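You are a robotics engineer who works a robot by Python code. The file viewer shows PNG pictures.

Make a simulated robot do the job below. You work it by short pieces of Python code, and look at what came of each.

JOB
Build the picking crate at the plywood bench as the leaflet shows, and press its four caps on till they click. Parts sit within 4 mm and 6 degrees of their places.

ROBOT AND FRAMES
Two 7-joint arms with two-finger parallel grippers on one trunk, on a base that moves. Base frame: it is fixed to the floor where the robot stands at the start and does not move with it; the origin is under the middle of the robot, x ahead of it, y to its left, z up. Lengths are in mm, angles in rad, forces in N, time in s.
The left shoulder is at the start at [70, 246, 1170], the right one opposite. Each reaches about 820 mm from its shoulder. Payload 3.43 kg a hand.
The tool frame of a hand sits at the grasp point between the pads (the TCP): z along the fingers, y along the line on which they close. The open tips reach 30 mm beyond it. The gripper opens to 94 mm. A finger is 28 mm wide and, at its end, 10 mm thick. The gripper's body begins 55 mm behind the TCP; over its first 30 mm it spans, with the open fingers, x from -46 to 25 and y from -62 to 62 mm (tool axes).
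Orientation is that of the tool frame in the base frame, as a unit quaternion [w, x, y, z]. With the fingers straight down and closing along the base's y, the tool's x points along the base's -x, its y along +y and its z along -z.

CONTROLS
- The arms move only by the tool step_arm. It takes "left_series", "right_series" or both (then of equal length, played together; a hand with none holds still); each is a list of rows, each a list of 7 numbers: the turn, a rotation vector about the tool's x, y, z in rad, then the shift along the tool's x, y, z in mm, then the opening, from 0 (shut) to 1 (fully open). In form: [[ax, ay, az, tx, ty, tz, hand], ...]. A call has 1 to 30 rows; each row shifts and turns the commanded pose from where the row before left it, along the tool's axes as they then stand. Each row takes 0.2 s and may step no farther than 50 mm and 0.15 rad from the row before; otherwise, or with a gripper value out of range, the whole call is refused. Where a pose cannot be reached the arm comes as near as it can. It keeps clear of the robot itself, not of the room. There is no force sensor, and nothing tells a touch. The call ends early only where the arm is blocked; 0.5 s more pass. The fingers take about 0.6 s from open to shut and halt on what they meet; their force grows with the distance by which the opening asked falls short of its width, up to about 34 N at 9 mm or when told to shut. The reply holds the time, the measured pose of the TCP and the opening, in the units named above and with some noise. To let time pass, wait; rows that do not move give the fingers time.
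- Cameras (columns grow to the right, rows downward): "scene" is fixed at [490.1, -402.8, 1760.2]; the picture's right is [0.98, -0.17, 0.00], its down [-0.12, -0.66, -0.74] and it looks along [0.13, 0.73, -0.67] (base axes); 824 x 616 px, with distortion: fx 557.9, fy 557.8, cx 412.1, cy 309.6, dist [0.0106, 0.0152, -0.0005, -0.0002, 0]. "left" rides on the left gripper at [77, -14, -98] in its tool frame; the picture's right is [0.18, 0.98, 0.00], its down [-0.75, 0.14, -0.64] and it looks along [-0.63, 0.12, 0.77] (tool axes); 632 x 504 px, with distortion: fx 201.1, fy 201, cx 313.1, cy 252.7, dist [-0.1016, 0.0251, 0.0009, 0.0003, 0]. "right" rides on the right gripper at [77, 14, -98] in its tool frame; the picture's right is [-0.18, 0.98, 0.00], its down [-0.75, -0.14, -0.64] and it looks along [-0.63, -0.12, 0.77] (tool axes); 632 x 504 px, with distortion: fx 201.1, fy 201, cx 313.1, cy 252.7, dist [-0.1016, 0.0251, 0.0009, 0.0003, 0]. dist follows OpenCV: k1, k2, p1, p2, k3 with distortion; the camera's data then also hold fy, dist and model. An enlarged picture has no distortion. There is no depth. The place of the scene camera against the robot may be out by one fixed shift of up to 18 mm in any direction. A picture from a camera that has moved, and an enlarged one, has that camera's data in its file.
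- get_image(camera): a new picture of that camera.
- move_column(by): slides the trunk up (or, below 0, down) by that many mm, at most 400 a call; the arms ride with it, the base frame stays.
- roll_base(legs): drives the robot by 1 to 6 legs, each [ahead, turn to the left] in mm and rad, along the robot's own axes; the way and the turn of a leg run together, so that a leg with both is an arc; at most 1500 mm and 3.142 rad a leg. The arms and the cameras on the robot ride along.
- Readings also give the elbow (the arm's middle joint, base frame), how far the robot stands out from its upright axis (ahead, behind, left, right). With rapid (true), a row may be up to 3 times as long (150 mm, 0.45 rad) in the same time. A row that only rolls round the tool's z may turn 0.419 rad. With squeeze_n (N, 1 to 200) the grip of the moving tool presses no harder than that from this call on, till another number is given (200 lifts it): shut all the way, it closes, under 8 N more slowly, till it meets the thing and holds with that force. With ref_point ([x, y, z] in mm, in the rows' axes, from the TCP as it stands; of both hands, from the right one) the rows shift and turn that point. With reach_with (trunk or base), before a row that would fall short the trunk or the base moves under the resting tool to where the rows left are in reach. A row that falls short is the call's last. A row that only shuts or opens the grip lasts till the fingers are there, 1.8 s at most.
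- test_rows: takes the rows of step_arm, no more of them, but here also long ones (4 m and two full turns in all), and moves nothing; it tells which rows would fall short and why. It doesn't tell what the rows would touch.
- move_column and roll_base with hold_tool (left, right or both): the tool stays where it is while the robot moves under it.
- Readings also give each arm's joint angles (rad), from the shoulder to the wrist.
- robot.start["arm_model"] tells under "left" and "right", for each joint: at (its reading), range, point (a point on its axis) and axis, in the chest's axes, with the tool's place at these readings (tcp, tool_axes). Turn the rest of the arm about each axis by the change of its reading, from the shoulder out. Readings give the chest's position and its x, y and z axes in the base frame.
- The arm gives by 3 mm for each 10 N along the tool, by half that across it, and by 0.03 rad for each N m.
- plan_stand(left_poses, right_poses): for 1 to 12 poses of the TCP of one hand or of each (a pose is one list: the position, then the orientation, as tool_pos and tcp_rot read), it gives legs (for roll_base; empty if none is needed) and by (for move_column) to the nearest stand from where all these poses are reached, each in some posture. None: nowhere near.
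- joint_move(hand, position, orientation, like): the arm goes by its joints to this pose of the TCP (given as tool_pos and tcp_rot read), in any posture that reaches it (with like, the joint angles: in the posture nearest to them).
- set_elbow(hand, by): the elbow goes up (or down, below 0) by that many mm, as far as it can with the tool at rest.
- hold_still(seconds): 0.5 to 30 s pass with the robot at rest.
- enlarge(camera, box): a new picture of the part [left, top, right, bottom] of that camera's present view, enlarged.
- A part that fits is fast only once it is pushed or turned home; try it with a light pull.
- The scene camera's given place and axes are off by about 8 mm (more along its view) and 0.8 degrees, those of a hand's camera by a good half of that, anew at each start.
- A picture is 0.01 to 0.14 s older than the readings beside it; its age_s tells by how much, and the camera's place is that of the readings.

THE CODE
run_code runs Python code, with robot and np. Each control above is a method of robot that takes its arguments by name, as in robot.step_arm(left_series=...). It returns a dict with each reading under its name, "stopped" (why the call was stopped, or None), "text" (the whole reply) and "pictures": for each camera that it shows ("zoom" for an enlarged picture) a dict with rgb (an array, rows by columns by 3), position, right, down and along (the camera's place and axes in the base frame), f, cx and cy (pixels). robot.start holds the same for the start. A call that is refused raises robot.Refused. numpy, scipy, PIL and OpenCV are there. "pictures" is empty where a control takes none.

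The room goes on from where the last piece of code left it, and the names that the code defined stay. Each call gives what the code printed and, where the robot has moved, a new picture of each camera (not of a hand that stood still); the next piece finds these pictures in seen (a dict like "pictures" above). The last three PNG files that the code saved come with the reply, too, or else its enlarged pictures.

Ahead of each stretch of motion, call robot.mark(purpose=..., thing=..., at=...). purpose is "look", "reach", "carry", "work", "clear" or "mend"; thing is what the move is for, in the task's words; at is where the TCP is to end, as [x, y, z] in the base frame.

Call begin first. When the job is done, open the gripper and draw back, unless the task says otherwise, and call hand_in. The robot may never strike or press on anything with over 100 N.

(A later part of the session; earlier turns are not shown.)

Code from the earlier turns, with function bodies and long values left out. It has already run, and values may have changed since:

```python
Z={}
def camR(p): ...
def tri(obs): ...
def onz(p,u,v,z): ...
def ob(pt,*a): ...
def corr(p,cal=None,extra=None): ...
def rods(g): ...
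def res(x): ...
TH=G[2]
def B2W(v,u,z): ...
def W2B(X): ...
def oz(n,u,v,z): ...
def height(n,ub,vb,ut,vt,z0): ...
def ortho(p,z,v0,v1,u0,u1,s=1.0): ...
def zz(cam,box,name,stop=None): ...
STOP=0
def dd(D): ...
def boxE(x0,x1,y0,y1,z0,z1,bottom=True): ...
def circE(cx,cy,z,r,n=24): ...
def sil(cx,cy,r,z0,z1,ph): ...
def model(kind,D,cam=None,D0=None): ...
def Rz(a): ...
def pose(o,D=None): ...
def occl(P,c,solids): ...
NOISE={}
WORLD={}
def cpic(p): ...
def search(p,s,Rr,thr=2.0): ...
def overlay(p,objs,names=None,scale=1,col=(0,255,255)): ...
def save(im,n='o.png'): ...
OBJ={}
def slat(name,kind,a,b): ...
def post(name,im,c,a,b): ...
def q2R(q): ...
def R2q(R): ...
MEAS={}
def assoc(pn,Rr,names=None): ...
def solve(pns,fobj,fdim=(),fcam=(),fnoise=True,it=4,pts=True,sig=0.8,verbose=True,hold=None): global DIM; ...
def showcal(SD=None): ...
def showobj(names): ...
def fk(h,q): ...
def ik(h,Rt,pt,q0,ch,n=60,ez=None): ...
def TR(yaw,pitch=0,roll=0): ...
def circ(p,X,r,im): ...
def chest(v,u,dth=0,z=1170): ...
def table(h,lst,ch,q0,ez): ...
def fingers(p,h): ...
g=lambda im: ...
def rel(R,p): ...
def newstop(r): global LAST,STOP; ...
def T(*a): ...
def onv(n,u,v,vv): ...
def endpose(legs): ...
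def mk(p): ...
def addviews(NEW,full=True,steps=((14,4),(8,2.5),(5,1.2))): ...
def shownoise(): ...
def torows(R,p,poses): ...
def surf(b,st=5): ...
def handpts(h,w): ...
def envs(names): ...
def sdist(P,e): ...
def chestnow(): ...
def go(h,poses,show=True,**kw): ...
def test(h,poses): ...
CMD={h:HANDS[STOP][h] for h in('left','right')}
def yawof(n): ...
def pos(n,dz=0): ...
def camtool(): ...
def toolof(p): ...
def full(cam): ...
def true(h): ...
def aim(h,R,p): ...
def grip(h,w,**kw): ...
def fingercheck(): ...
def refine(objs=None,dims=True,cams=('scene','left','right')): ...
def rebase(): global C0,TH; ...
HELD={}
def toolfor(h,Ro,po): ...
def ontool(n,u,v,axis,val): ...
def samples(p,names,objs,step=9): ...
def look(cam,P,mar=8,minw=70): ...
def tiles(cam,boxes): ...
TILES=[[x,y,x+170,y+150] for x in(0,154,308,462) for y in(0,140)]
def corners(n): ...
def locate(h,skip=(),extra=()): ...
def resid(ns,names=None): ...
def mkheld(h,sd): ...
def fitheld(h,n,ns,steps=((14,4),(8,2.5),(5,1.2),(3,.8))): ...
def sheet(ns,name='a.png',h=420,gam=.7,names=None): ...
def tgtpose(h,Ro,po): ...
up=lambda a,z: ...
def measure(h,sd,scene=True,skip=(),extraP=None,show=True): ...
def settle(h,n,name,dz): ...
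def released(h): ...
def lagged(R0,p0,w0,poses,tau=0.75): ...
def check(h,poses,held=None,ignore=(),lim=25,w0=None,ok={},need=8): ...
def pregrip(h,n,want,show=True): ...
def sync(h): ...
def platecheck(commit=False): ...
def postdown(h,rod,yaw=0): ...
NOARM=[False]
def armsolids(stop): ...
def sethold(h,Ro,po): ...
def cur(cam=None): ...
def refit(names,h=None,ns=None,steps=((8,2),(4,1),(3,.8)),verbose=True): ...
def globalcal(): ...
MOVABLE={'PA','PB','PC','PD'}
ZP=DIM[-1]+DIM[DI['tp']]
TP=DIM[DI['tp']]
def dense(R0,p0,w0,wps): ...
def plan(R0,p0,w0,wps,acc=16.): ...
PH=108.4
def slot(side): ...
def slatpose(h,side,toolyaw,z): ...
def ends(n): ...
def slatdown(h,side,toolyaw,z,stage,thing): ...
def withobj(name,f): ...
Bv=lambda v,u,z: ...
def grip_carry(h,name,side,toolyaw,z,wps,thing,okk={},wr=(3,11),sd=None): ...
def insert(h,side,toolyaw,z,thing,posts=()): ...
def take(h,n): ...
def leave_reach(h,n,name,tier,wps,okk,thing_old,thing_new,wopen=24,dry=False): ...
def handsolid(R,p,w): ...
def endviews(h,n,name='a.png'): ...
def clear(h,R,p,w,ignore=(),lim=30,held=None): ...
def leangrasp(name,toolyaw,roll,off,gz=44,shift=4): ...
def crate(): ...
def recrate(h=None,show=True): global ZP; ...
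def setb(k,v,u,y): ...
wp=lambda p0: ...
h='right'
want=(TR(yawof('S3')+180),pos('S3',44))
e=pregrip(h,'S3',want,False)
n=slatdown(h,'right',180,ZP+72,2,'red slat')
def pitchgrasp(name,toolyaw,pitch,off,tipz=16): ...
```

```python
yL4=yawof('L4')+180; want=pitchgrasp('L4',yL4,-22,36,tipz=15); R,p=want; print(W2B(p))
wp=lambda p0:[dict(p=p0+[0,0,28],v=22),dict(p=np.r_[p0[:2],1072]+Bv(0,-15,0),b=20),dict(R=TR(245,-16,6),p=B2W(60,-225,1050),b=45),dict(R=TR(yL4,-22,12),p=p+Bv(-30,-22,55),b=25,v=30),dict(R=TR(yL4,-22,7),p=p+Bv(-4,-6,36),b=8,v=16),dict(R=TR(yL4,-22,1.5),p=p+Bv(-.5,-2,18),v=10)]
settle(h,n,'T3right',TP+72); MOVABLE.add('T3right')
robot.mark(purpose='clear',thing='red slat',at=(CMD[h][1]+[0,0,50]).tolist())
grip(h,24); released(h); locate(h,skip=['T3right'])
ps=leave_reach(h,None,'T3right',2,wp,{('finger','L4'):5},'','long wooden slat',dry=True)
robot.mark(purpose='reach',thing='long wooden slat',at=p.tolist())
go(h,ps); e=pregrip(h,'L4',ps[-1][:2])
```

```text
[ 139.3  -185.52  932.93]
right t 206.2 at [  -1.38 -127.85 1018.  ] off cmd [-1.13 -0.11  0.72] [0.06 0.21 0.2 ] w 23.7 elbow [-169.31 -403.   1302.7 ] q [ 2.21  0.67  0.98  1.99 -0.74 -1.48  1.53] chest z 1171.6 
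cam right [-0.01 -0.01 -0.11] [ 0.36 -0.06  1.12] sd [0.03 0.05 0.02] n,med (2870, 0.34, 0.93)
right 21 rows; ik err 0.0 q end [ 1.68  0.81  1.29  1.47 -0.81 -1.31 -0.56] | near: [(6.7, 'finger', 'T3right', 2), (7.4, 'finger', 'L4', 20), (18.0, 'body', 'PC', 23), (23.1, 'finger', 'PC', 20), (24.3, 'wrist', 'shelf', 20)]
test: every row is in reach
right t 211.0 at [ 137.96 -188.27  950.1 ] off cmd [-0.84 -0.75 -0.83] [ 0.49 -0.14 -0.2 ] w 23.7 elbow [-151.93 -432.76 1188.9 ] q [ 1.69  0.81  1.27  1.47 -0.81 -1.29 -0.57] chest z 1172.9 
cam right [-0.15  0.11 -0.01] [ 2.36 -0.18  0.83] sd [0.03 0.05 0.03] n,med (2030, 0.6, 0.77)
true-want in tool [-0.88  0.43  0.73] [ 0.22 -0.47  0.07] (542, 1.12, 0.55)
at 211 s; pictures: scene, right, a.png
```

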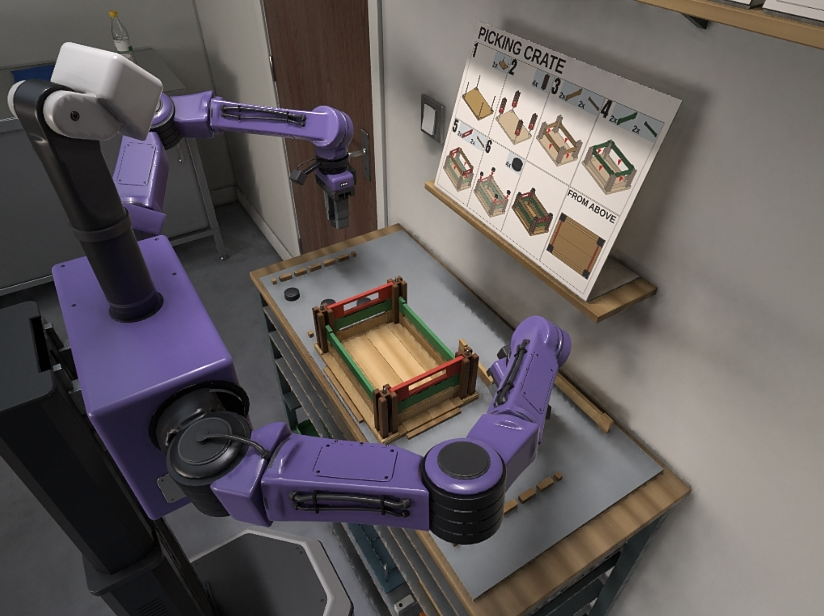

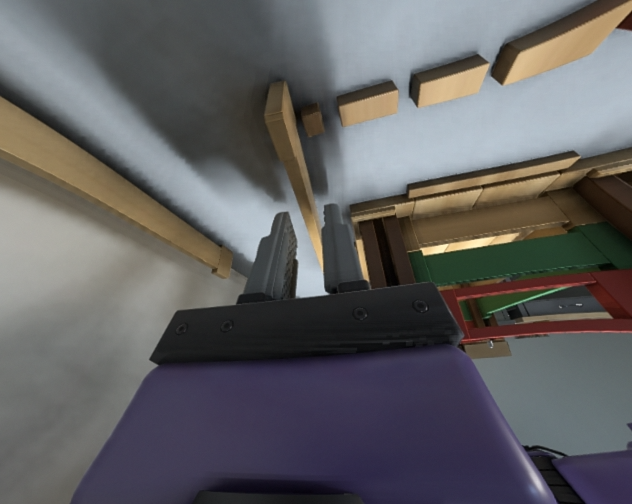

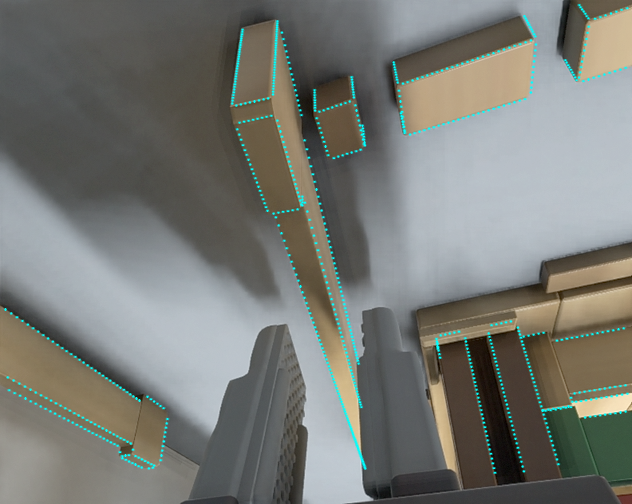

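```python
ns=recrate(None,show=False)
locate(h); sync(h); ps=plan(*CMD[h],[dict(R=R,p=p,v=9)]); check(h,ps,ok={('finger','L4'):5}); go(h,ps)
e=pregrip(h,'L4',want,False); assert abs(e[1])<1.6 and abs(e[2])<3
n=grip_carry(h,'L4','far',270,ZP+72,lambda R0,p0,hov:[dict(p=p0+[0,0,14],v=14,b=5),dict(R=TR(yL4+2,-22,9),p=p0+Bv(-5,0,50),b=15,v=22),dict(R=TR(yL4+4,-22,14),p=p0+Bv(-12,5,135),b=12,v=35),dict(R=TR(270,-22,8),p=p0+Bv(-42,60,175),b=35)],'long wooden slat',
  {('held','K3'):2},sd=[.01,.006,.01,.7,1,.7])
```

```text
plate shift [-0.    0.06] -0.005 (316, 0.42, 0.99) all (5588, 0.23, 0.97)
  PA [-87.85 127.6  901.98] 0.54 (596, 0.28, 0.99)
  PB [ 87.3  127.49 901.98] -2.25 (383, 0.37, 0.91)
  PC [  87.58 -127.98  901.98] 0.12 (297, 0.34, 0.95)
  PD [ -88.22 -127.96  902.  ] -0.18 (167, 0.4, 0.94)
  T1left [ -0.37 127.64 902.  ] 0.04 (395, 0.19, 0.96)
  T1right [   0.51 -127.72  902.  ] 0.38 (200, 0.27, 1.0)
  T1far [ 87.28  -1.19 902.  ] 90.27 (295, 0.07, 0.99)
  T1near [-88.32  -0.17 902.  ] -90.28 (292, 0.08, 0.98)
  T2left [ -0.45 128.14 938.  ] 0.09 (262, 0.39, 0.87)
  T2right [  -0.14 -127.05  938.  ] -0.07 (236, 0.38, 1.0)
  T2near [-87.82  -0.06 938.  ] -90.14 (552, 0.09, 0.99)
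  T2far [ 87.12   0.36 938.  ] 90.22 (490, 0.1, 0.99)
  T3left [  0.06 127.85 974.  ] 0.06 (390, 0.42, 0.99)
  T3right [   0.35 -128.47  974.  ] 0.02 (522, 0.43, 0.99)
cam right [-0.09  0.04 -0.03] [ 2.86 -0.02  0.61] sd [0.03 0.05 0.03] n,med (1637, 0.45, 0.87)
right 3 rows; ik err 0.0 q end [ 1.66  0.78  1.26  1.43 -0.8  -1.29 -0.58] | near: [(7.8, 'finger', 'L4', 0), (9.8, 'finger', 'mat', 2), (13.2, 'body', 'PC', 2), (14.0, 'finger', 'plate', 2), (21.6, 'finger', 'PC', 5), (24.8, 'body', 'T3right', 2)]
right t 212.2 at [ 140.19 -187.53  933.4 ] off cmd [ 0.89 -2.02  0.47] [-0.31  0.29 -0.13] w 23.7 elbow [-146.95 -425.59 1180.9 ] q [ 1.66  0.79  1.27  1.43 -0.79 -1.31 -0.58] chest z 1169.6 
cam right [-0.12  0.02 -0.09] [ 0.64 -0.57  0.3 ] sd [0.03 0.04 0.02] n,med (2008, 0.45, 0.87)
true-want in tool [ 0.35 -0.23 -0.72] [0.03 0.05 0.26] (597, 0.38, 0.88)
right 13 rows; ik err 0.0 q end [ 1.9   0.58  1.33  1.57 -0.65 -1.43 -0.26] | near: [(4.8, 'held', 'mat', 0), (5.1, 'held', 'K3', 0), (5.4, 'held', 'plate', 13), (7.6, 'held', 'PB', 12), (7.6, 'held', 'PC', 12), (12.1, 'held', 'T3left', 12), (12.4, 'held', 'T3right', 12), (13.5, 'body', 'PC', 0), (15.1, 'finger', 'mat', 0), (15.9, 'finger', 'PC', 6), (18.2, 'finger', 'plate', 0), (18.7, 'body', 'shelf', 5)]
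test: every row is in reach
right t 212.7 at [ 140.13 -187.4   933.3 ] off cmd [ 0.66 -1.27 -0.17] [-0.09  0.19  0.05] w 6.7 elbow [-149.83 -424.45 1181.3 ] q [ 1.66  0.79  1.27  1.43 -0.79 -1.31 -0.58] chest z 1169.6 
right t 215.8 at [  87.43  -49.18 1060.8 ] off cmd [ 0.3  -1.1   0.05] [-0.2 -0.1  0.4] w 6.7 elbow [-124.86 -376.47 1246.  ] q [ 1.9   0.59  1.33  1.58 -0.66 -1.43 -0.26] chest z 1173.1 
cam right [-0.23 -0.06  0.19] [ 1.09  0.13 -0.82] sd [0.04 0.05 0.04] n,med (1846, 0.68, 0.73)
held hr93 in tool [-27.63  -0.29  57.88] change [ 0.54 -0.09 -0.21] [0.04 0.11 0.06] fit [(114, 0.27, 0.93)] sd [0.22 0.16 0.14] [0.27 0.26 0.48]
hr93 [  87.06   -2.88 1017.84] [-0.02  0.17 90.34]
held hr93 in tool [-27.5    0.18  58.43] change [0.13 0.47 0.55] [-0.09  0.14 -0.3 ] fit [(114, 0.31, 0.81), (63, 0.14, 0.94)] sd [0.1  0.14 0.05] [0.11 0.23 0.27]
hr93 [  86.6    -2.8  1017.28] [-0.04  0.32 90.65]
slot [ 87.17  -0.24 901.98] 90.190133896015
at 216 s; pictures: scene, right, a.png
```

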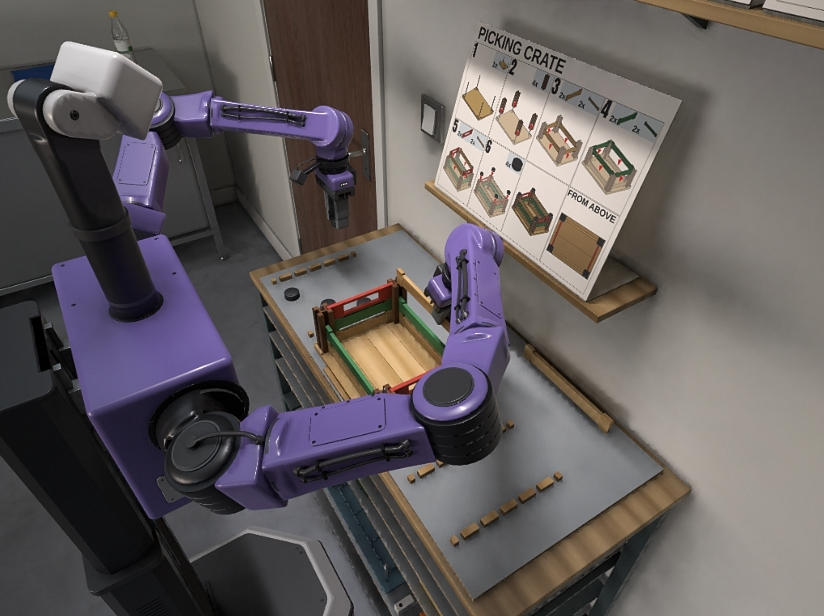

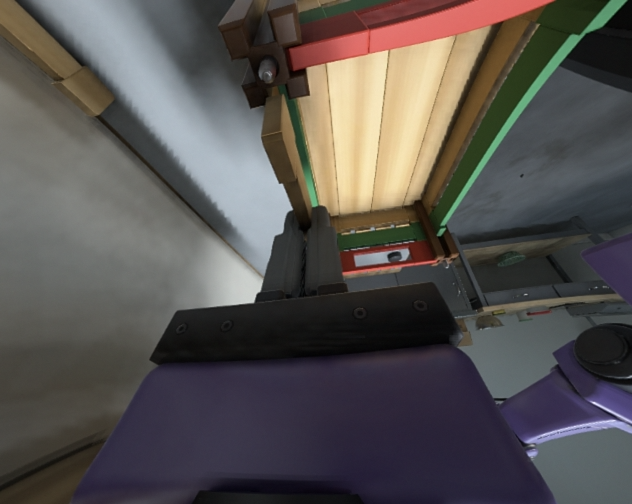

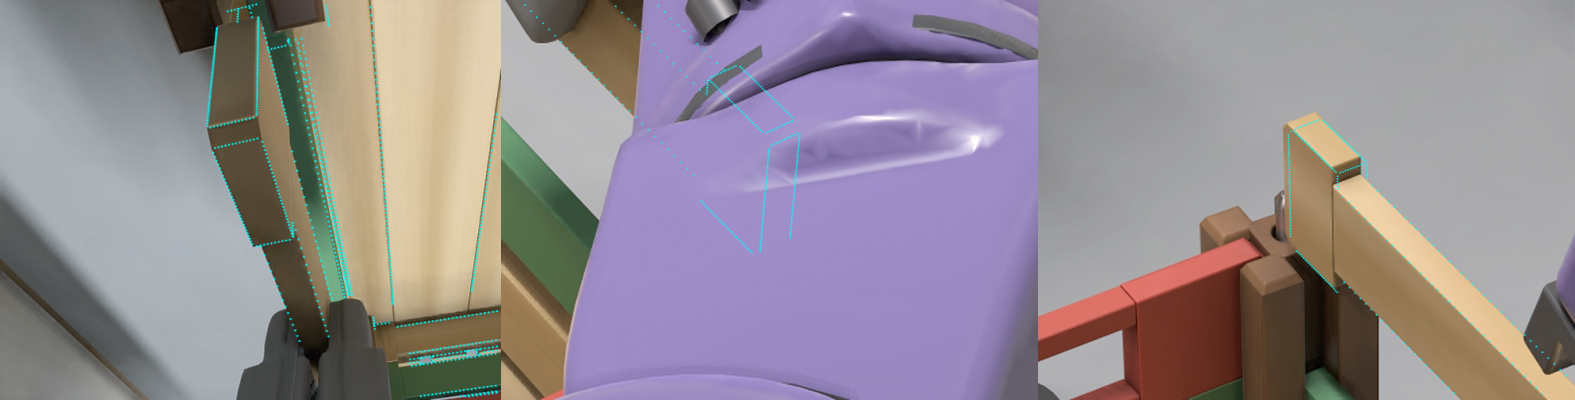

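```python
def locate(h,skip=(),extra=(),ns=None):
    ns=ns or tiles(h,TILES)+[e for e in extra if e]; st_=[n for n in WORLD[STOP] if n not in skip and not n.startswith('h')]; k=(h,STOP)
    def run(n0,steps):
        NOISE[k]=n0.copy()
        for Rr,sg in steps:
            for n in ns: assoc(n,Rr,st_)
            solve(ns,[],sig=sg,verbose=False,it=3)
        r=resid(ns); return r[0]*r[2],r,NOISE[k].copy()
    best=run(NOISE.get(k,np.zeros(6)),((12,4),(7,2),(4,1),(3,.8)))
    if best[1][2]<0.88:
        Rc=camR(Z[ns[0]])
        for d in([0,1.6,0],[0,-1.6,0],[1.6,0,0],[-1.6,0,0],[0,0,1.6],[0,0,-1.6]):
            c=run(np.r_[0,0,0,best[2][3:]+Rc.T@Bv(*d)],((7,2),(4,1),(3,.8)))
            if c[0]>best[0]*1.01: best=c
            if best[1][2]>=0.92: break
    best=run(best[2],((3,.8),))
    print('cam',h,np.degrees(NOISE[k][:3]),NOISE[k][3:],'n,med,in',best[1]); return ns
c0=cpic(full(h))['position']
locate(h); print('moved',Rz(-TH)@(cpic(full(h))['position']-c0))
n=mkheld(h,[.01,.006,.01,1,1,1]); nh=look(h,corners(n)); fitheld(h,n,[nh]); ev=endviews(h,n)
```

```text
cam right [-0.26 -0.1   0.07] [ 2.05  0.09 -0.17] n,med,in (1951, 0.45, 0.88)
moved [-0.88  0.71 -0.28]
held hr93 in tool [-27.31  -0.27  58.13] change [ 0.19 -0.45 -0.31] [0.11 0.09 0.26] fit [(114, 0.23, 0.86)] sd [0.24 0.16 0.14] [0.28 0.26 0.52]
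hr93 [  86.36   -2.34 1017.28] [-0.17  0.39 90.38]
at 216 s; pictures: a.png
```

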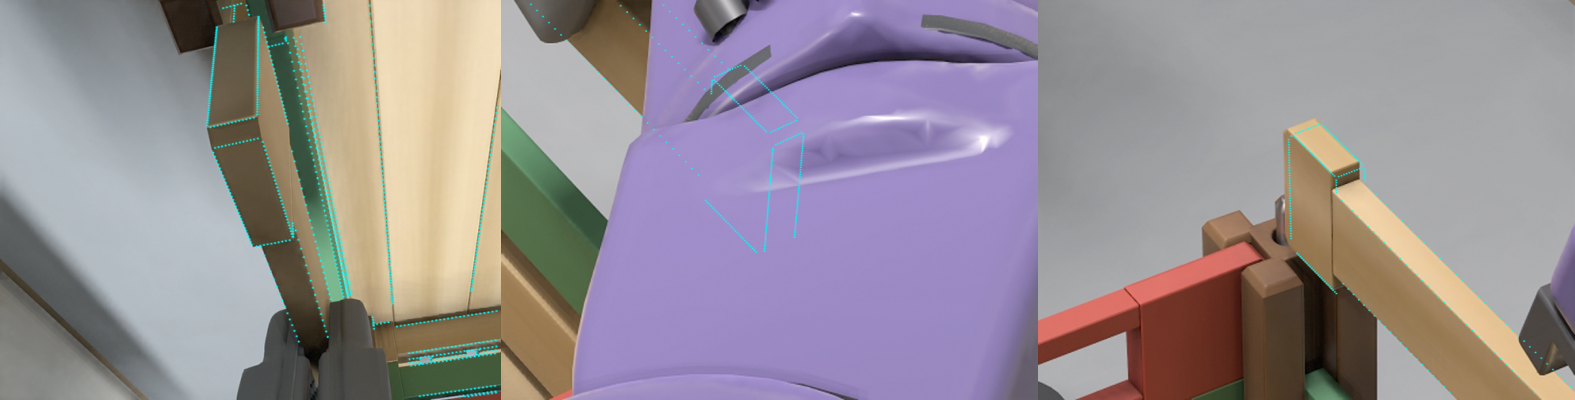

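```python
sf=ev[-1]; hs=[k for k in cur(h)][-9:]; near=look(h,np.r_[corners('PC')[corners('PC')[:,2]>ZP+90],ends(n)[0] if np.linalg.norm(ends(n)[0].mean(0)-pos('PC'))<200 else ends(n)[1]],4)
st_=[k for k in WORLD[STOP] if not k.startswith('h')]
o=OBJ[n]; o['sd']=[.01,.01,.01,3,3,3]
for Rr,sg in((14,5),(9,3),(5,1.5),(3,.8)):
    for k in hs+[near]: assoc(k,min(Rr,5),st_+[n])
    NOARM[0]=True; assoc(sf,Rr,[n,'PB']); NOARM[0]=False
    SD=solve(hs+[near,sf],[n],sig=sg,verbose=False)
showobj([n]); print(resid([sf],[n]),resid([sf],['PB']),resid([near],[n]),resid([near],['PC']),resid(hs),NOISE[(h,STOP)][3:])
NOARM[0]=True; sheet([near,sf],h=560); NOARM[0]=False
```

```text
hr93 [  85.92   -1.13 1017.79] [-0.17 -0.07 90.65]
(173, 0.49, 0.97) (132, 0.49, 0.89) (106, 0.32, 0.88) (137, 0.5, 0.82) (2872, 0.4, 0.87) [2.09 0.46 0.53]
at 216 s; pictures: a.png
```

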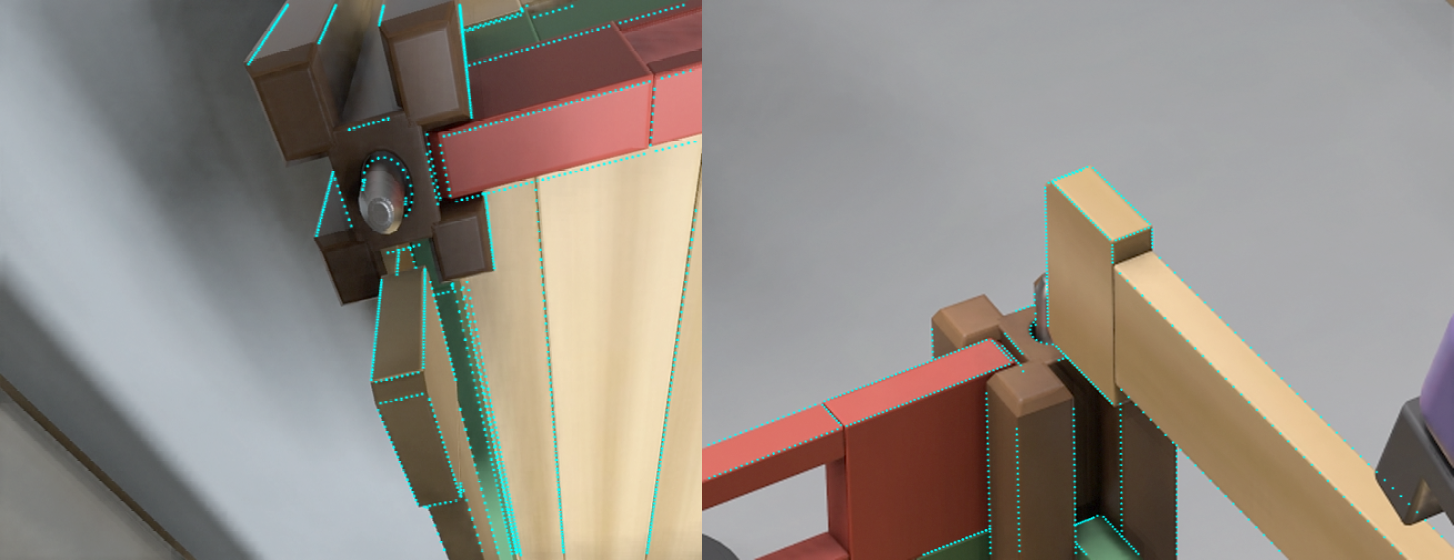

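```python
sethold(h,OBJ[n]['R'],OBJ[n]['p']+Bv(0,-.3,0))
def measure(h,sd,scene=True,skip=(),extraP=None,show=True):
    n=mkheld(h,sd); ex=[look(h,P,20) for P in (extraP or [])]
    locate(h,skip=skip,extra=ex); n=mkheld(h,sd)
    nh=look(h,corners(n)); ns=[nh]; fitheld(h,n,ns)
    if scene:
        ss=[look('scene',P,2,minw=60) for P in ends(n)] if OBJ[n]['kind'] in('long','short','red') else [look('scene',corners(n),8)]
        for s_ in ss:
            if s_:
                assoc(s_,4,[n])
                if n in MEAS[s_] and len(MEAS[s_][n]['m'])>25: ns.append(s_)
        if len(ns)>1: fitheld(h,n,ns,steps=((10,3),(5,1.2),(3,.8)))
        if show: sheet([nh,ss[0]],h=504)
    elif show: sheet([nh],h=504)
    return n
n=insert(h,'far',270,ZP+72,'long wooden slat')
```

```text
right 7 rows; ik err 0.0 q end [ 1.85  0.58  1.31  1.59 -0.72 -1.37 -0.27] | near: [(0.5, 'held', 'PB', 4), (0.7, 'held', 'PC', 9), (4.8, 'held', 'plate', 0), (6.5, 'held', 'T3left', 4), (6.8, 'held', 'T3right', 4), (16.7, 'held', 'T2far', 6), (19.0, 'held', 'T2right', 6), (19.4, 'held', 'T2left', 6)]
right t 217.8 at [  87.69  -48.53 1034.  ] off cmd [ 0.39 -1.15  0.4 ] [-0.24 -0.19  0.13] w 6.7 elbow [-125.33 -375.75 1234.8 ] q [ 1.84  0.59  1.33  1.59 -0.73 -1.38 -0.27] chest z 1173.5 
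cam right [ 0.01 -0.03  0.04] [ 1.95 -0.37  0.24] n,med,in (2291, 0.35, 0.92)
held hr94 in tool [-27.69  -0.12  57.36] change [ 0.04 -0.18 -0.26] [-0.04  0.05  0.19] fit [(93, 0.31, 0.94)] sd [0.19 0.19 0.14] [0.25 0.25 0.38]
hr94 [ 87.27   0.76 990.35] [-0.04  0.16 89.98]
held hr94 in tool [-27.75   0.11  57.55] change [-0.06  0.23  0.19] [-0.05 -0.03 -0.14] fit [(94, 0.34, 0.9), (110, 0.5, 0.92)] sd [0.06 0.11 0.02] [0.06 0.22 0.23]
hr94 [ 87.04   0.89 990.19] [-0.05  0.13 90.13]
threaded: off [-0.13  1.13 -0.2 ] slip deg 0.10200368560077594 slip mm [-0.03  0.05 -0.07]
right 3 rows; ik err 0.0 q end [ 1.81  0.59  1.32  1.6  -0.76 -1.34 -0.28] | near: [(0.0, 'held', 'T2far', 2), (0.1, 'held', 'PB', 0), (0.6, 'held', 'PC', 0), (5.0, 'held', 'plate', 0), (6.0, 'held', 'T3left', 0), (6.8, 'held', 'T3right', 1), (7.4, 'held', 'T2right', 2), (8.2, 'held', 'T2left', 5), (15.2, 'finger', 'T2far', 2)]
right t 218.9 at [  88.12  -48.8  1017.1 ] off cmd [ 0.84 -1.41  0.29] [0.14 0.34 0.04] w 6.7 elbow [-125.28 -377.27 1227.  ] q [ 1.81  0.59  1.31  1.59 -0.75 -1.35 -0.29] chest z 1173.6 
cam right [-0.05  0.02  0.  ] [ 1.37 -0.05  0.93] n,med,in (2408, 0.38, 0.92)
held hr95 in tool [-27.89   0.03  57.58] change [-0.14 -0.08  0.03] [0.02 0.02 0.02] fit [(65, 0.17, 0.97)] sd [0.21 0.29 0.19] [0.27 0.32 0.38]
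hr95 [ 87.29  -0.04 974.25] [ 0.31 -0.08 90.13]
held hr95 in tool [-27.95   0.13  57.75] change [-0.06  0.1   0.17] [-0.04 -0.02 -0.06] fit [(65, 0.2, 0.95), (104, 0.49, 0.9)] sd [0.06 0.11 0.03] [0.06 0.25 0.26]
hr95 [ 87.19   0.08 974.12] [ 0.33 -0.1  90.21]
target z 973.9964020038146
at 219 s; pictures: scene, right, a.png
```

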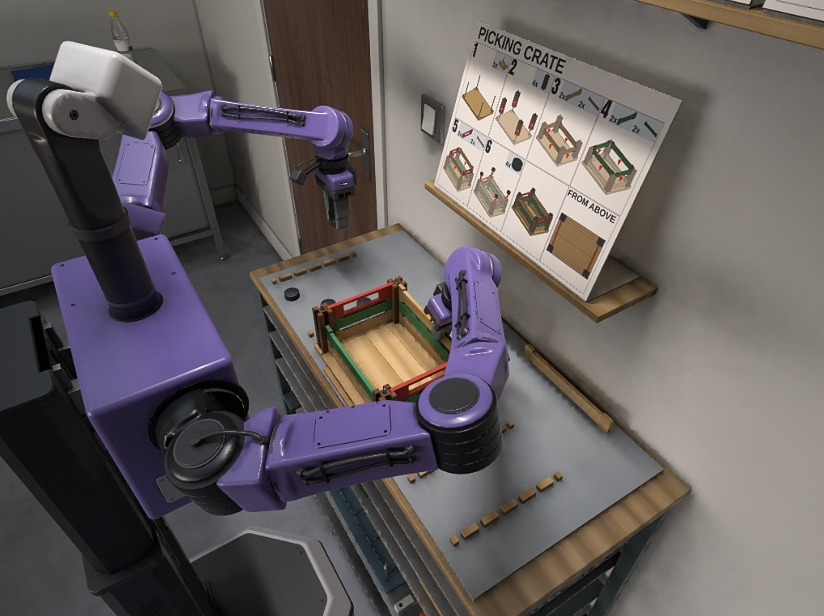

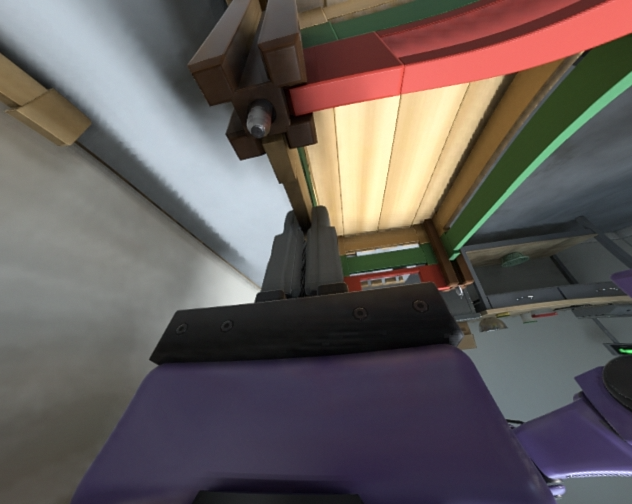

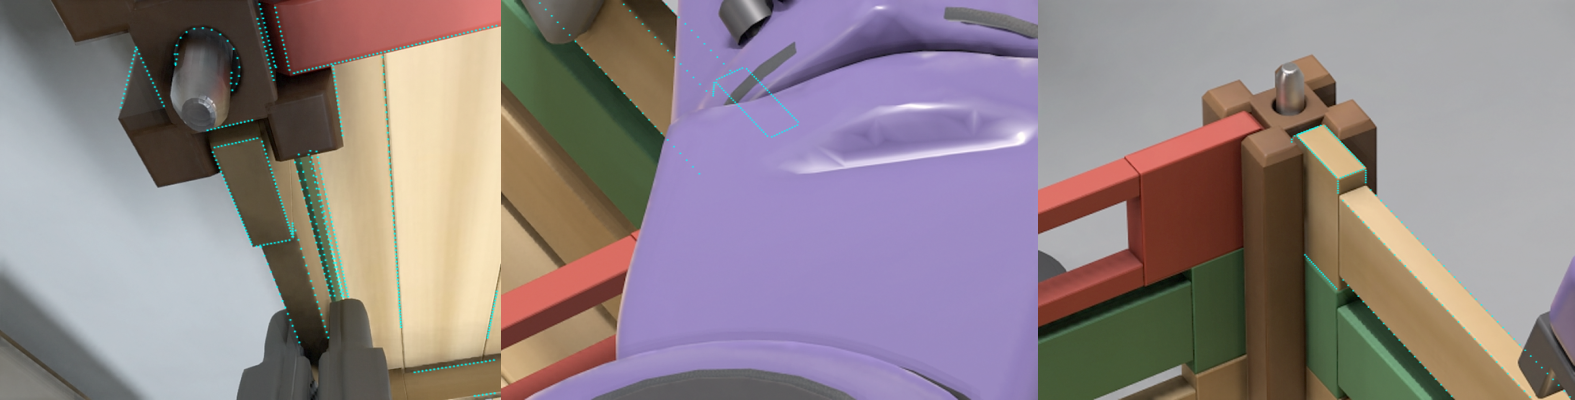

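```python
settle(h,n,'T3far',TP+72); MOVABLE.add('T3far')
robot.mark(purpose='clear',thing='long wooden slat',at=(CMD[h][1]+[0,0,50]).tolist())
grip(h,24); released(h); locate(h,skip=['T3far']); sync(h)
yL5=yawof('L5')+180
for roll in(22,25,28):
    G_,_=leangrasp('L5',yL5,roll,0,gz=45,shift=5.5); R,p=G_
    print(roll,'G',clear(h,R,p,34),'\n      W1',clear(h,R,p-R[:,2]*19,34))
save(g(full('right')['rgb']),'a.png')
```

```text
right t 219.5 at [  88.28  -48.65 1016.7 ] off cmd [ 1.01 -1.26 -0.11] [0.14 0.34 0.04] w 23.9 elbow [-125.28 -377.27 1227.  ] q [ 1.81  0.59  1.31  1.59 -0.75 -1.35 -0.29] chest z 1173.5 
cam right [-0.14  0.01 -0.04] [ 1.6  -0.5   0.99] n,med,in (2389, 0.31, 0.89)
22 G [(4.9, 'finger', 'mat'), (7.3, 'finger', 'L5'), (18.9, 'wrist', 'shelf'), (19.7, 'finger', 'wall'), (20.0, 'body', 'wall')] 
      W1 [(3.0, 'wrist', 'shelf'), (9.8, 'finger', 'L5'), (22.5, 'finger', 'mat'), (26.9, 'finger', 'wall'), (27.2, 'body', 'wall')]
25 G [(3.5, 'finger', 'mat'), (6.1, 'finger', 'L5'), (21.1, 'finger', 'wall'), (25.6, 'wrist', 'shelf'), (26.2, 'body', 'wall')] 
      W1 [(9.4, 'finger', 'L5'), (10.1, 'wrist', 'shelf'), (20.7, 'finger', 'mat'), (29.2, 'finger', 'wall')]
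28 G [(2.0, 'finger', 'mat'), (4.6, 'finger', 'L5'), (22.6, 'finger', 'wall')] 
      W1 [(9.4, 'finger', 'L5'), (18.8, 'finger', 'mat'), (19.4, 'wrist', 'shelf')]
at 220 s; pictures: scene, right, a.png
```

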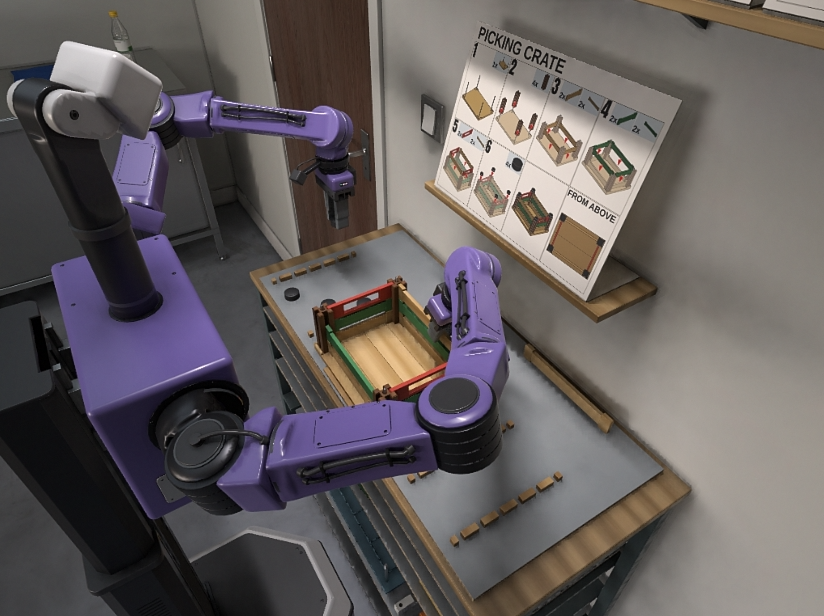

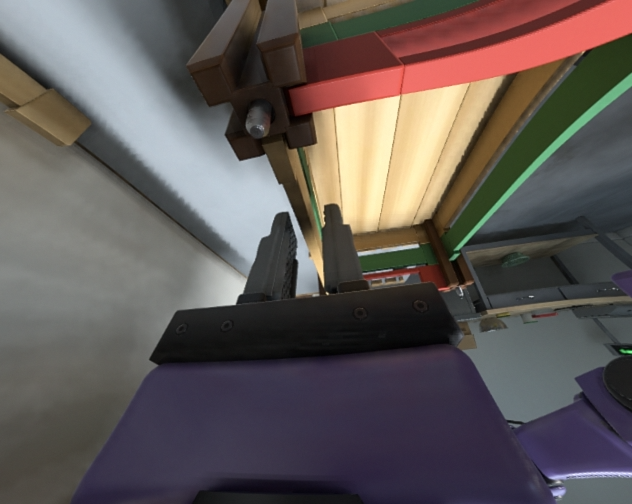

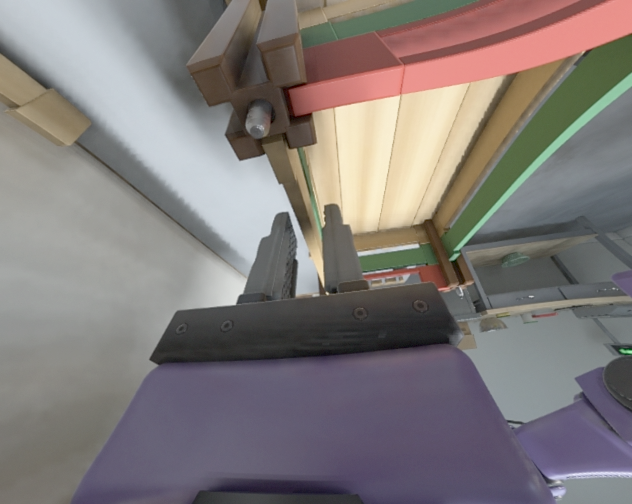

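```python
GL5,SL5=leangrasp('L5',yL5,24,0,gz=45.5,shift=5.5); R,p=GL5; zt=R[:,2]; tip=p+zt*30
R1=TR(yL5,0,28); W1=tip-zt*19-R1[:,2]*30; print(W2B(p),W2B(W1))
p0=CMD[h][1]
ps=plan(CMD[h][0],p0,24,[dict(p=p0+[0,0,28],v=22),dict(p=np.r_[p0[:2],1078]+Bv(-5,-10,0),b=22),dict(R=TR(yL5,0,20),p=B2W(105,-222,1070),b=55,w=34),dict(R=R1,p=W1+Bv(-50,0,28),b=28,v=30),dict(p=W1,v=14)])
check(h,ps,ok={('finger','T3far'):5,('finger','L5'):6}); test(h,ps)
robot.mark(purpose='reach',thing='long wooden slat',at=p.tolist())
go(h,ps); e=pregrip(h,'L5',(R1,W1))
```

```text
[ 253.35 -224.56  933.31] [ 243.74 -224.56  949.75]
right 16 rows; ik err 0.0 q end [ 1.71  0.64  1.19  1.3  -1.43 -1.1  -0.5 ] | near: [(7.6, 'finger', 'T3far', 1), (10.8, 'finger', 'L5', 15), (16.8, 'wrist', 'shelf', 15), (18.5, 'finger', 'plate', 5), (20.0, 'finger', 'mat', 15), (21.9, 'finger', 'T2far', 0), (23.8, 'forearm', 'shelf', 14)]
test: every row is in reach
right t 223.2 at [ 243.94 -227.01  950.1 ] off cmd [ 0.2  -2.45  0.35] [-0.22  0.15 -0.06] w 33.7 elbow [-127.36 -394.52 1194.6 ] q [ 1.7   0.64  1.2   1.3  -1.44 -1.11 -0.49] chest z 1175.4 
cam right [ 0.05  0.02 -0.02] [ 0.94 -0.46 -0.03] n,med,in (694, 0.32, 0.88)
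true-want in tool [0.23 0.17 0.48] [-0.07  0.26  0.04] (615, 0.29, 0.91)
at 223 s; pictures: scene, right, a.png
```

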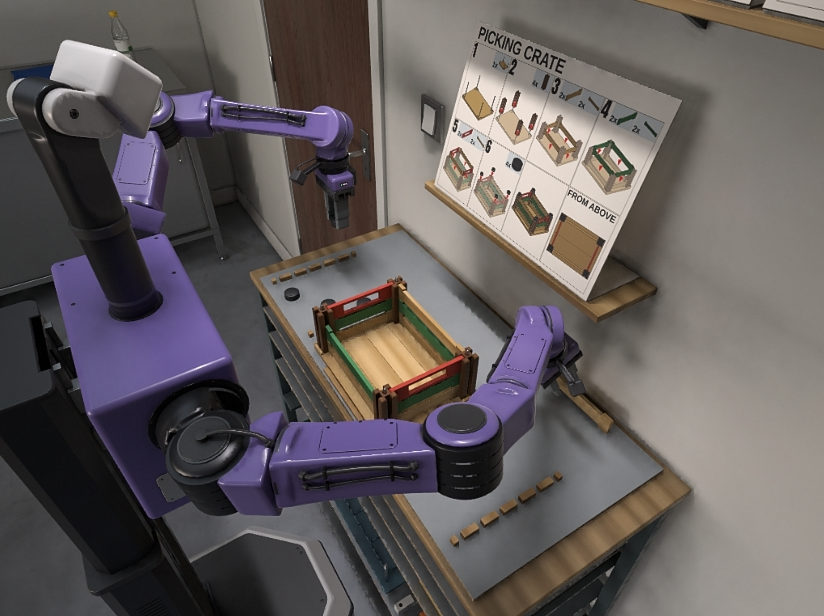

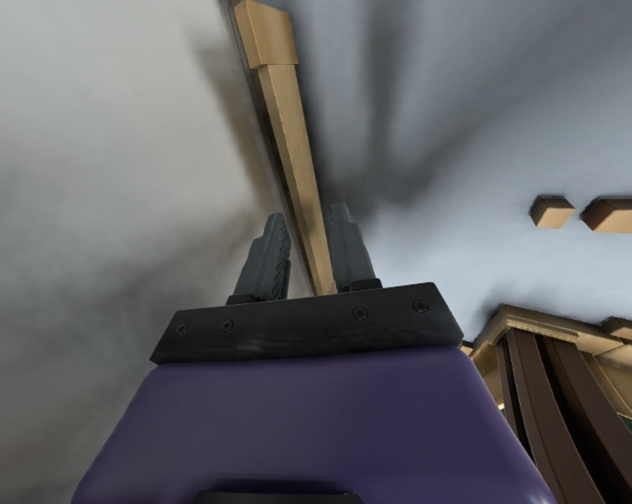

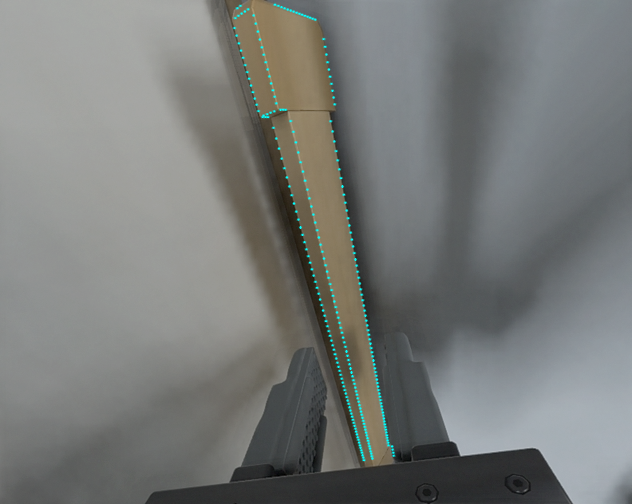

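```python
ns=recrate(None,show=False)
sync(h); ps=plan(*CMD[h],[dict(R=R,p=p,v=8)]); check(h,ps,ok={('finger','L5'):4,('finger','mat'):3.5})
ps+=[(R,p,w) for w in(27,21,15,9,0,0)]
go(h,ps); print(LAST['right_gripper_width'])
WORLD[STOP].remove('L5')
HELD[h]=['long',np.diag(np.sign(np.diag(R.T@SL5[0]))),np.array([0,-.2,45.])]
n=mkheld(h,[.01,.015,.01,2,1,3]); nh=look(h,corners(n)); fitheld(h,n,[nh]); ev=endviews(h,n)
```

```text
plate shift [-0.04 -0.07] -0.016 (274, 0.44, 0.99) all (4411, 0.2, 0.97)
  PA [-87.85 127.6  901.98] 0.53 (596, 0.28, 0.98)
  PB [ 87.3  127.5  901.98] -2.42 (320, 0.34, 0.94)
  PC [  87.58 -127.88  901.98] 0.21 (59, 0.3, 0.93)
  PD [ -88.22 -127.96  902.  ] -0.18 (1, 9.0, 0.0)
  T1left [ -0.35 127.64 902.  ] 0.03 (396, 0.19, 0.96)
  T1right [   0.51 -127.72  902.  ] 0.38 (1, 9.0, 0.0)
  T1far [ 87.29  -1.29 902.  ] 90.27 (292, 0.07, 1.0)
  T1near [-88.32  -0.18 902.  ] -90.28 (189, 0.09, 0.96)
  T2left [ -0.45 128.14 938.  ] 0.1 (262, 0.39, 0.89)
  T2right [  -0.14 -127.05  938.  ] -0.07 (1, 9.0, 0.0)
  T2near [-87.82  -0.06 938.  ] -90.14 (444, 0.09, 0.99)
  T2far [ 87.12  -0.08 938.  ] 90.23 (321, 0.07, 0.99)
  T3left [  0.06 127.87 974.  ] 0.08 (390, 0.43, 0.99)
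  T3right [   0.56 -128.53  974.  ] 0.16 (230, 0.32, 0.96)
  T3far [ 87.54   0.14 974.  ] 90.08 (511, 0.16, 0.98)
right 3 rows; ik err 0.0 q end [ 1.65  0.57  1.22  1.16 -1.34 -1.14 -0.59] | near: [(4.4, 'finger', 'mat', 2), (6.2, 'finger', 'L5', 2), (18.1, 'wrist', 'shelf', 0), (20.9, 'finger', 'wall', 5), (24.4, 'body', 'wall', 2)]
right t 230.6 at [ 254.22 -226.02  933.2 ] off cmd [ 0.87 -1.46 -0.11] [-0.04 -0.    0.15] w 7.6 elbow [-115.86 -374.65 1188.2 ] q [ 1.65  0.56  1.22  1.15 -1.32 -1.14 -0.6 ] chest z 1175.4 
7.6
held hr98 in tool [ 0.28 -0.23 45.77] change [ 0.28 -0.03  0.77] [-0.06 -0.07 -0.12] fit [(77, 0.1, 0.88)] sd [0.59 0.41 0.41] [0.98 0.23 1.56]
hr98 [ 272.98 -224.64  893.32] [-23.83  -0.14  90.27]
at 231 s; pictures: scene, right, a.png
```

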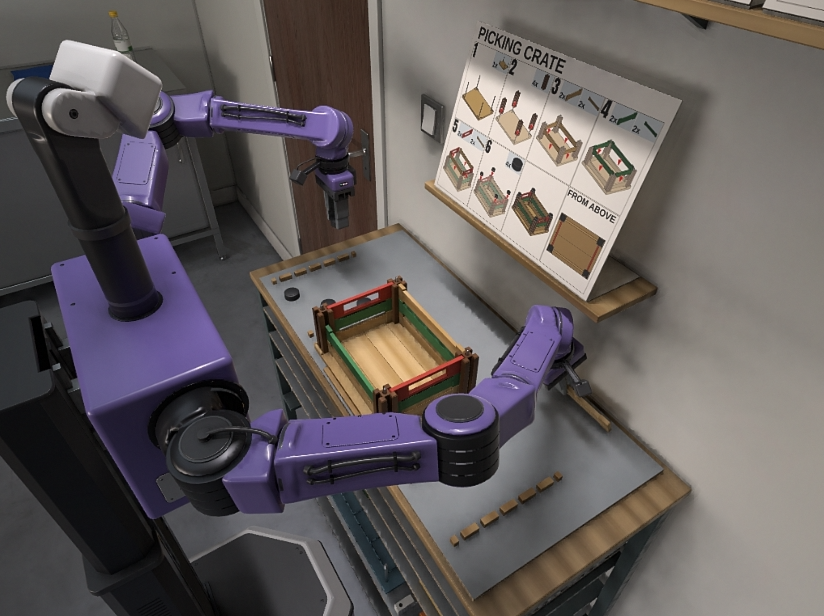

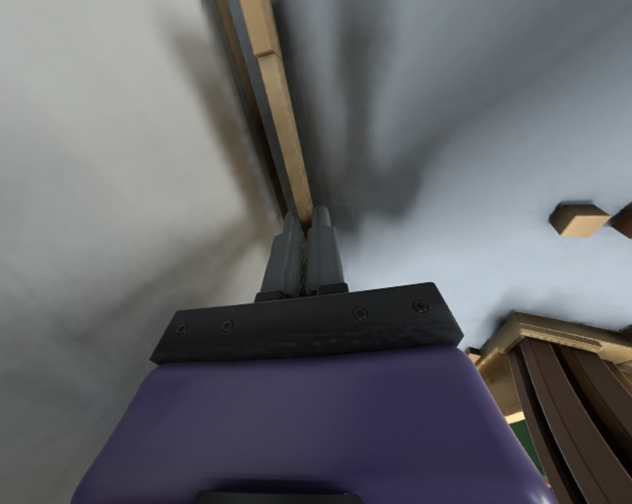

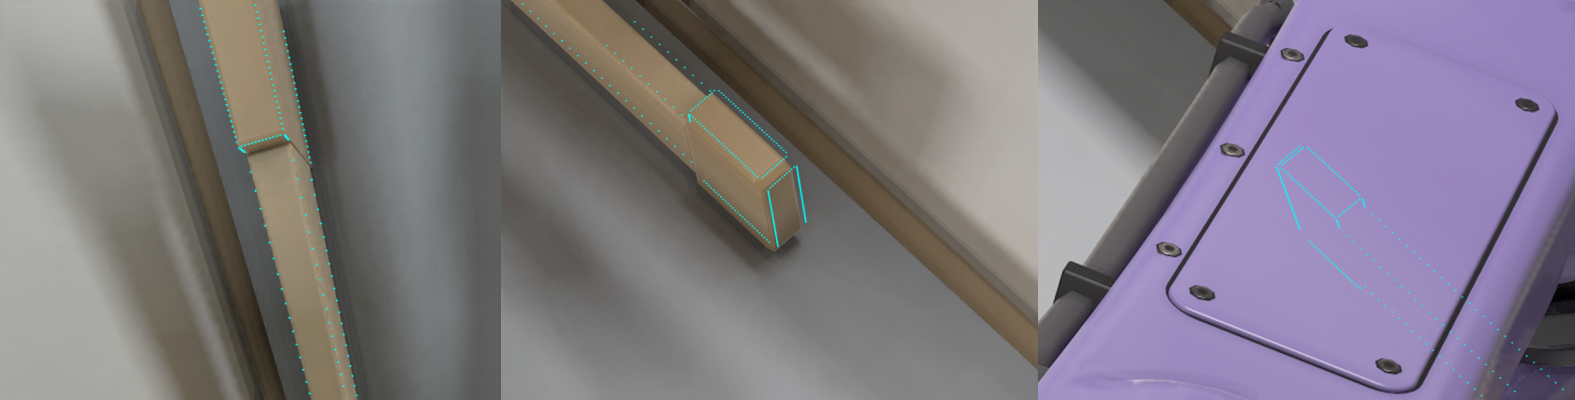

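```python
CMD[h]=(R,p,0); HELD[h][2]=np.array([.3,-.2,45.3]); WORLD[STOP].remove(n)
Ro,co=slatpose(h,'near',270,ZP+PH+8); Rh_,ph_=toolfor(h,Ro,co); hov=dict(R=Rh_,p=ph_)
ps=plan(R,p,0,[dict(R=R1,p=W1,v=12,b=8),dict(p=W1+Bv(-55,0,30),b=25,v=25),dict(R=TR(270,0,24),p=B2W(150,-222,1060),b=25,v=35),dict(R=TR(270,0,12),p=B2W(70,-190,1110),b=45),dict(R=hov['R'],p=up(hov,42)+Bv(10,-15,0),b=30),dict(p=hov['p'],v=18)])
check(h,ps,HELD[h],ok={('held','mat'):-1,('held','plate'):4,('held','PA'):5,('held','PD'):5}); test(h,ps)
robot.mark(purpose='carry',thing='long wooden slat',at=up(hov,72-PH-8).tolist())
go(h,ps)
n=measure(h,[.01,.01,.01,1.5,1,1.5],show=False); ev=endviews(h,n); c,y=slot('near'); print('slot',W2B(c),y)
```

```text
right 19 rows; ik err 0.0 q end [ 2.2   0.37  1.26  2.01 -0.6  -1.54  0.36] | near: [(5.5, 'held', 'plate', 18), (5.6, 'held', 'mat', 0), (10.0, 'held', 'PD', 18), (10.4, 'held', 'PA', 18), (14.2, 'held', 'T3left', 18), (14.5, 'wrist', 'shelf', 2), (14.6, 'held', 'T3right', 18), (15.1, 'finger', 'mat', 0), (16.7, 'body', 'shelf', 6), (22.2, 'forearm', 'shelf', 1)]
test: every row is in reach
right t 234.9 at [ -87.76   -1.91 1063.2 ] off cmd [ 0.44 -2.08 -0.5 ] [ 0.13 -0.04  0.03] w 7.6 elbow [-147.02 -322.35 1334.1 ] q [ 2.23  0.38  1.24  2.03 -0.59 -1.52  0.35] chest z 1171.3 
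cam right [-0.07  0.08  0.01] [ 1.14 -0.29  0.29] n,med,in (2420, 0.3, 0.9)
held hr99 in tool [-0.05 -0.07 44.82] change [-0.35  0.13 -0.48] [0.01 0.19 0.04] fit [(76, 0.21, 0.97)] sd [0.48 0.34 0.14] [0.29 0.26 1.17]
hr99 [ -89.3    -1.1  1019.32] [-0.02 -0.04 89.87]
slot [-87.96  -0.18 901.99] 89.8879968761921
at 235 s; pictures: scene, right, a.png
```

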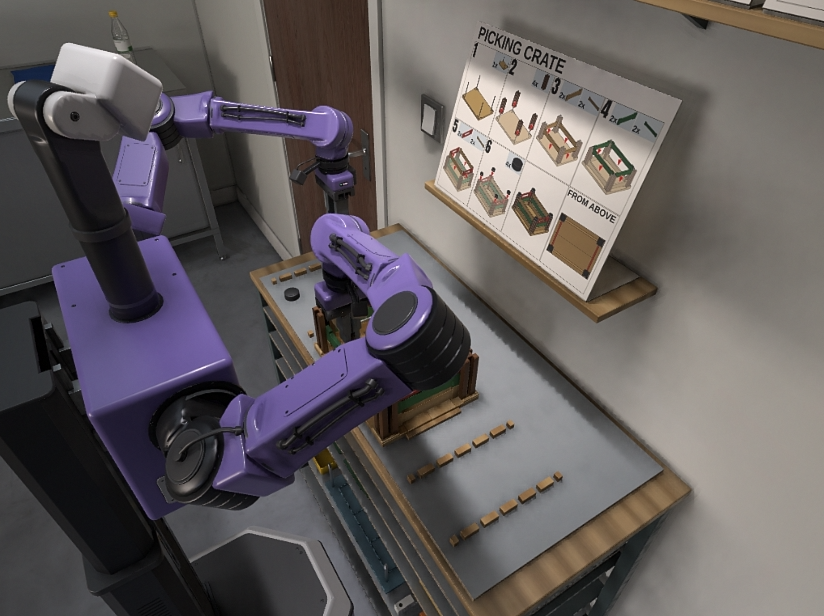

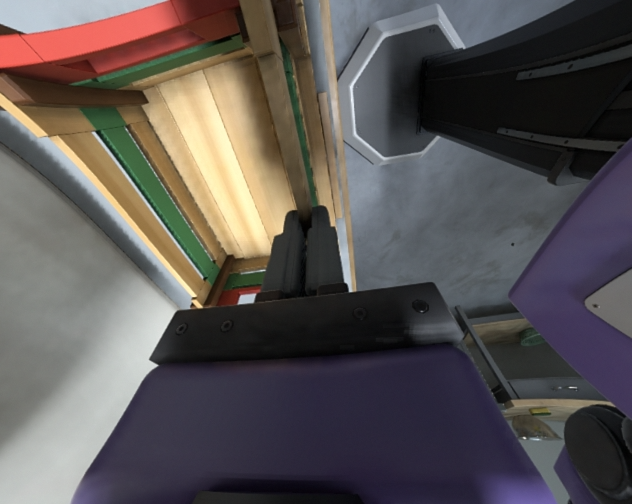

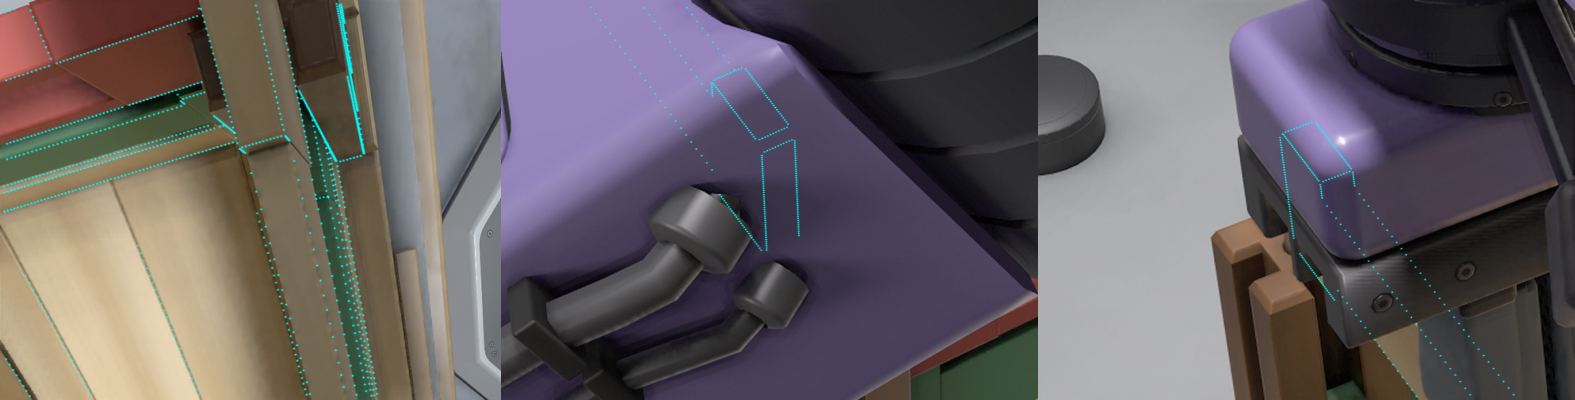

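```python
t3=tiles(h,[[225,0,330,84],[245,70,350,154],[260,160,365,244]])
n=mkheld(h,[.08,.02,.02,2,2,3]); fitheld(h,n,t3,steps=((20,6),(12,3),(6,1.5),(3,.8)))
sheet(t3,'a.png',h=420,gam=.55,names=[n])
save(np.hstack([g(Z[k]['rgb']) for k in t3]),'b.png')
```

```text
held hr99 in tool [ 0.52 -0.2  46.07] change [ 0.57 -0.13  1.25] [0.06 0.92 0.12] fit [(103, 0.17, 0.96), (47, 0.24, 0.83), (47, 0.14, 0.98)] sd [0.39 0.16 0.06] [0.17 0.2  0.67]
hr99 [ -89.17   -1.66 1018.07] [-0.07  0.87 89.75]
at 235 s; pictures: a.png, b.png
```

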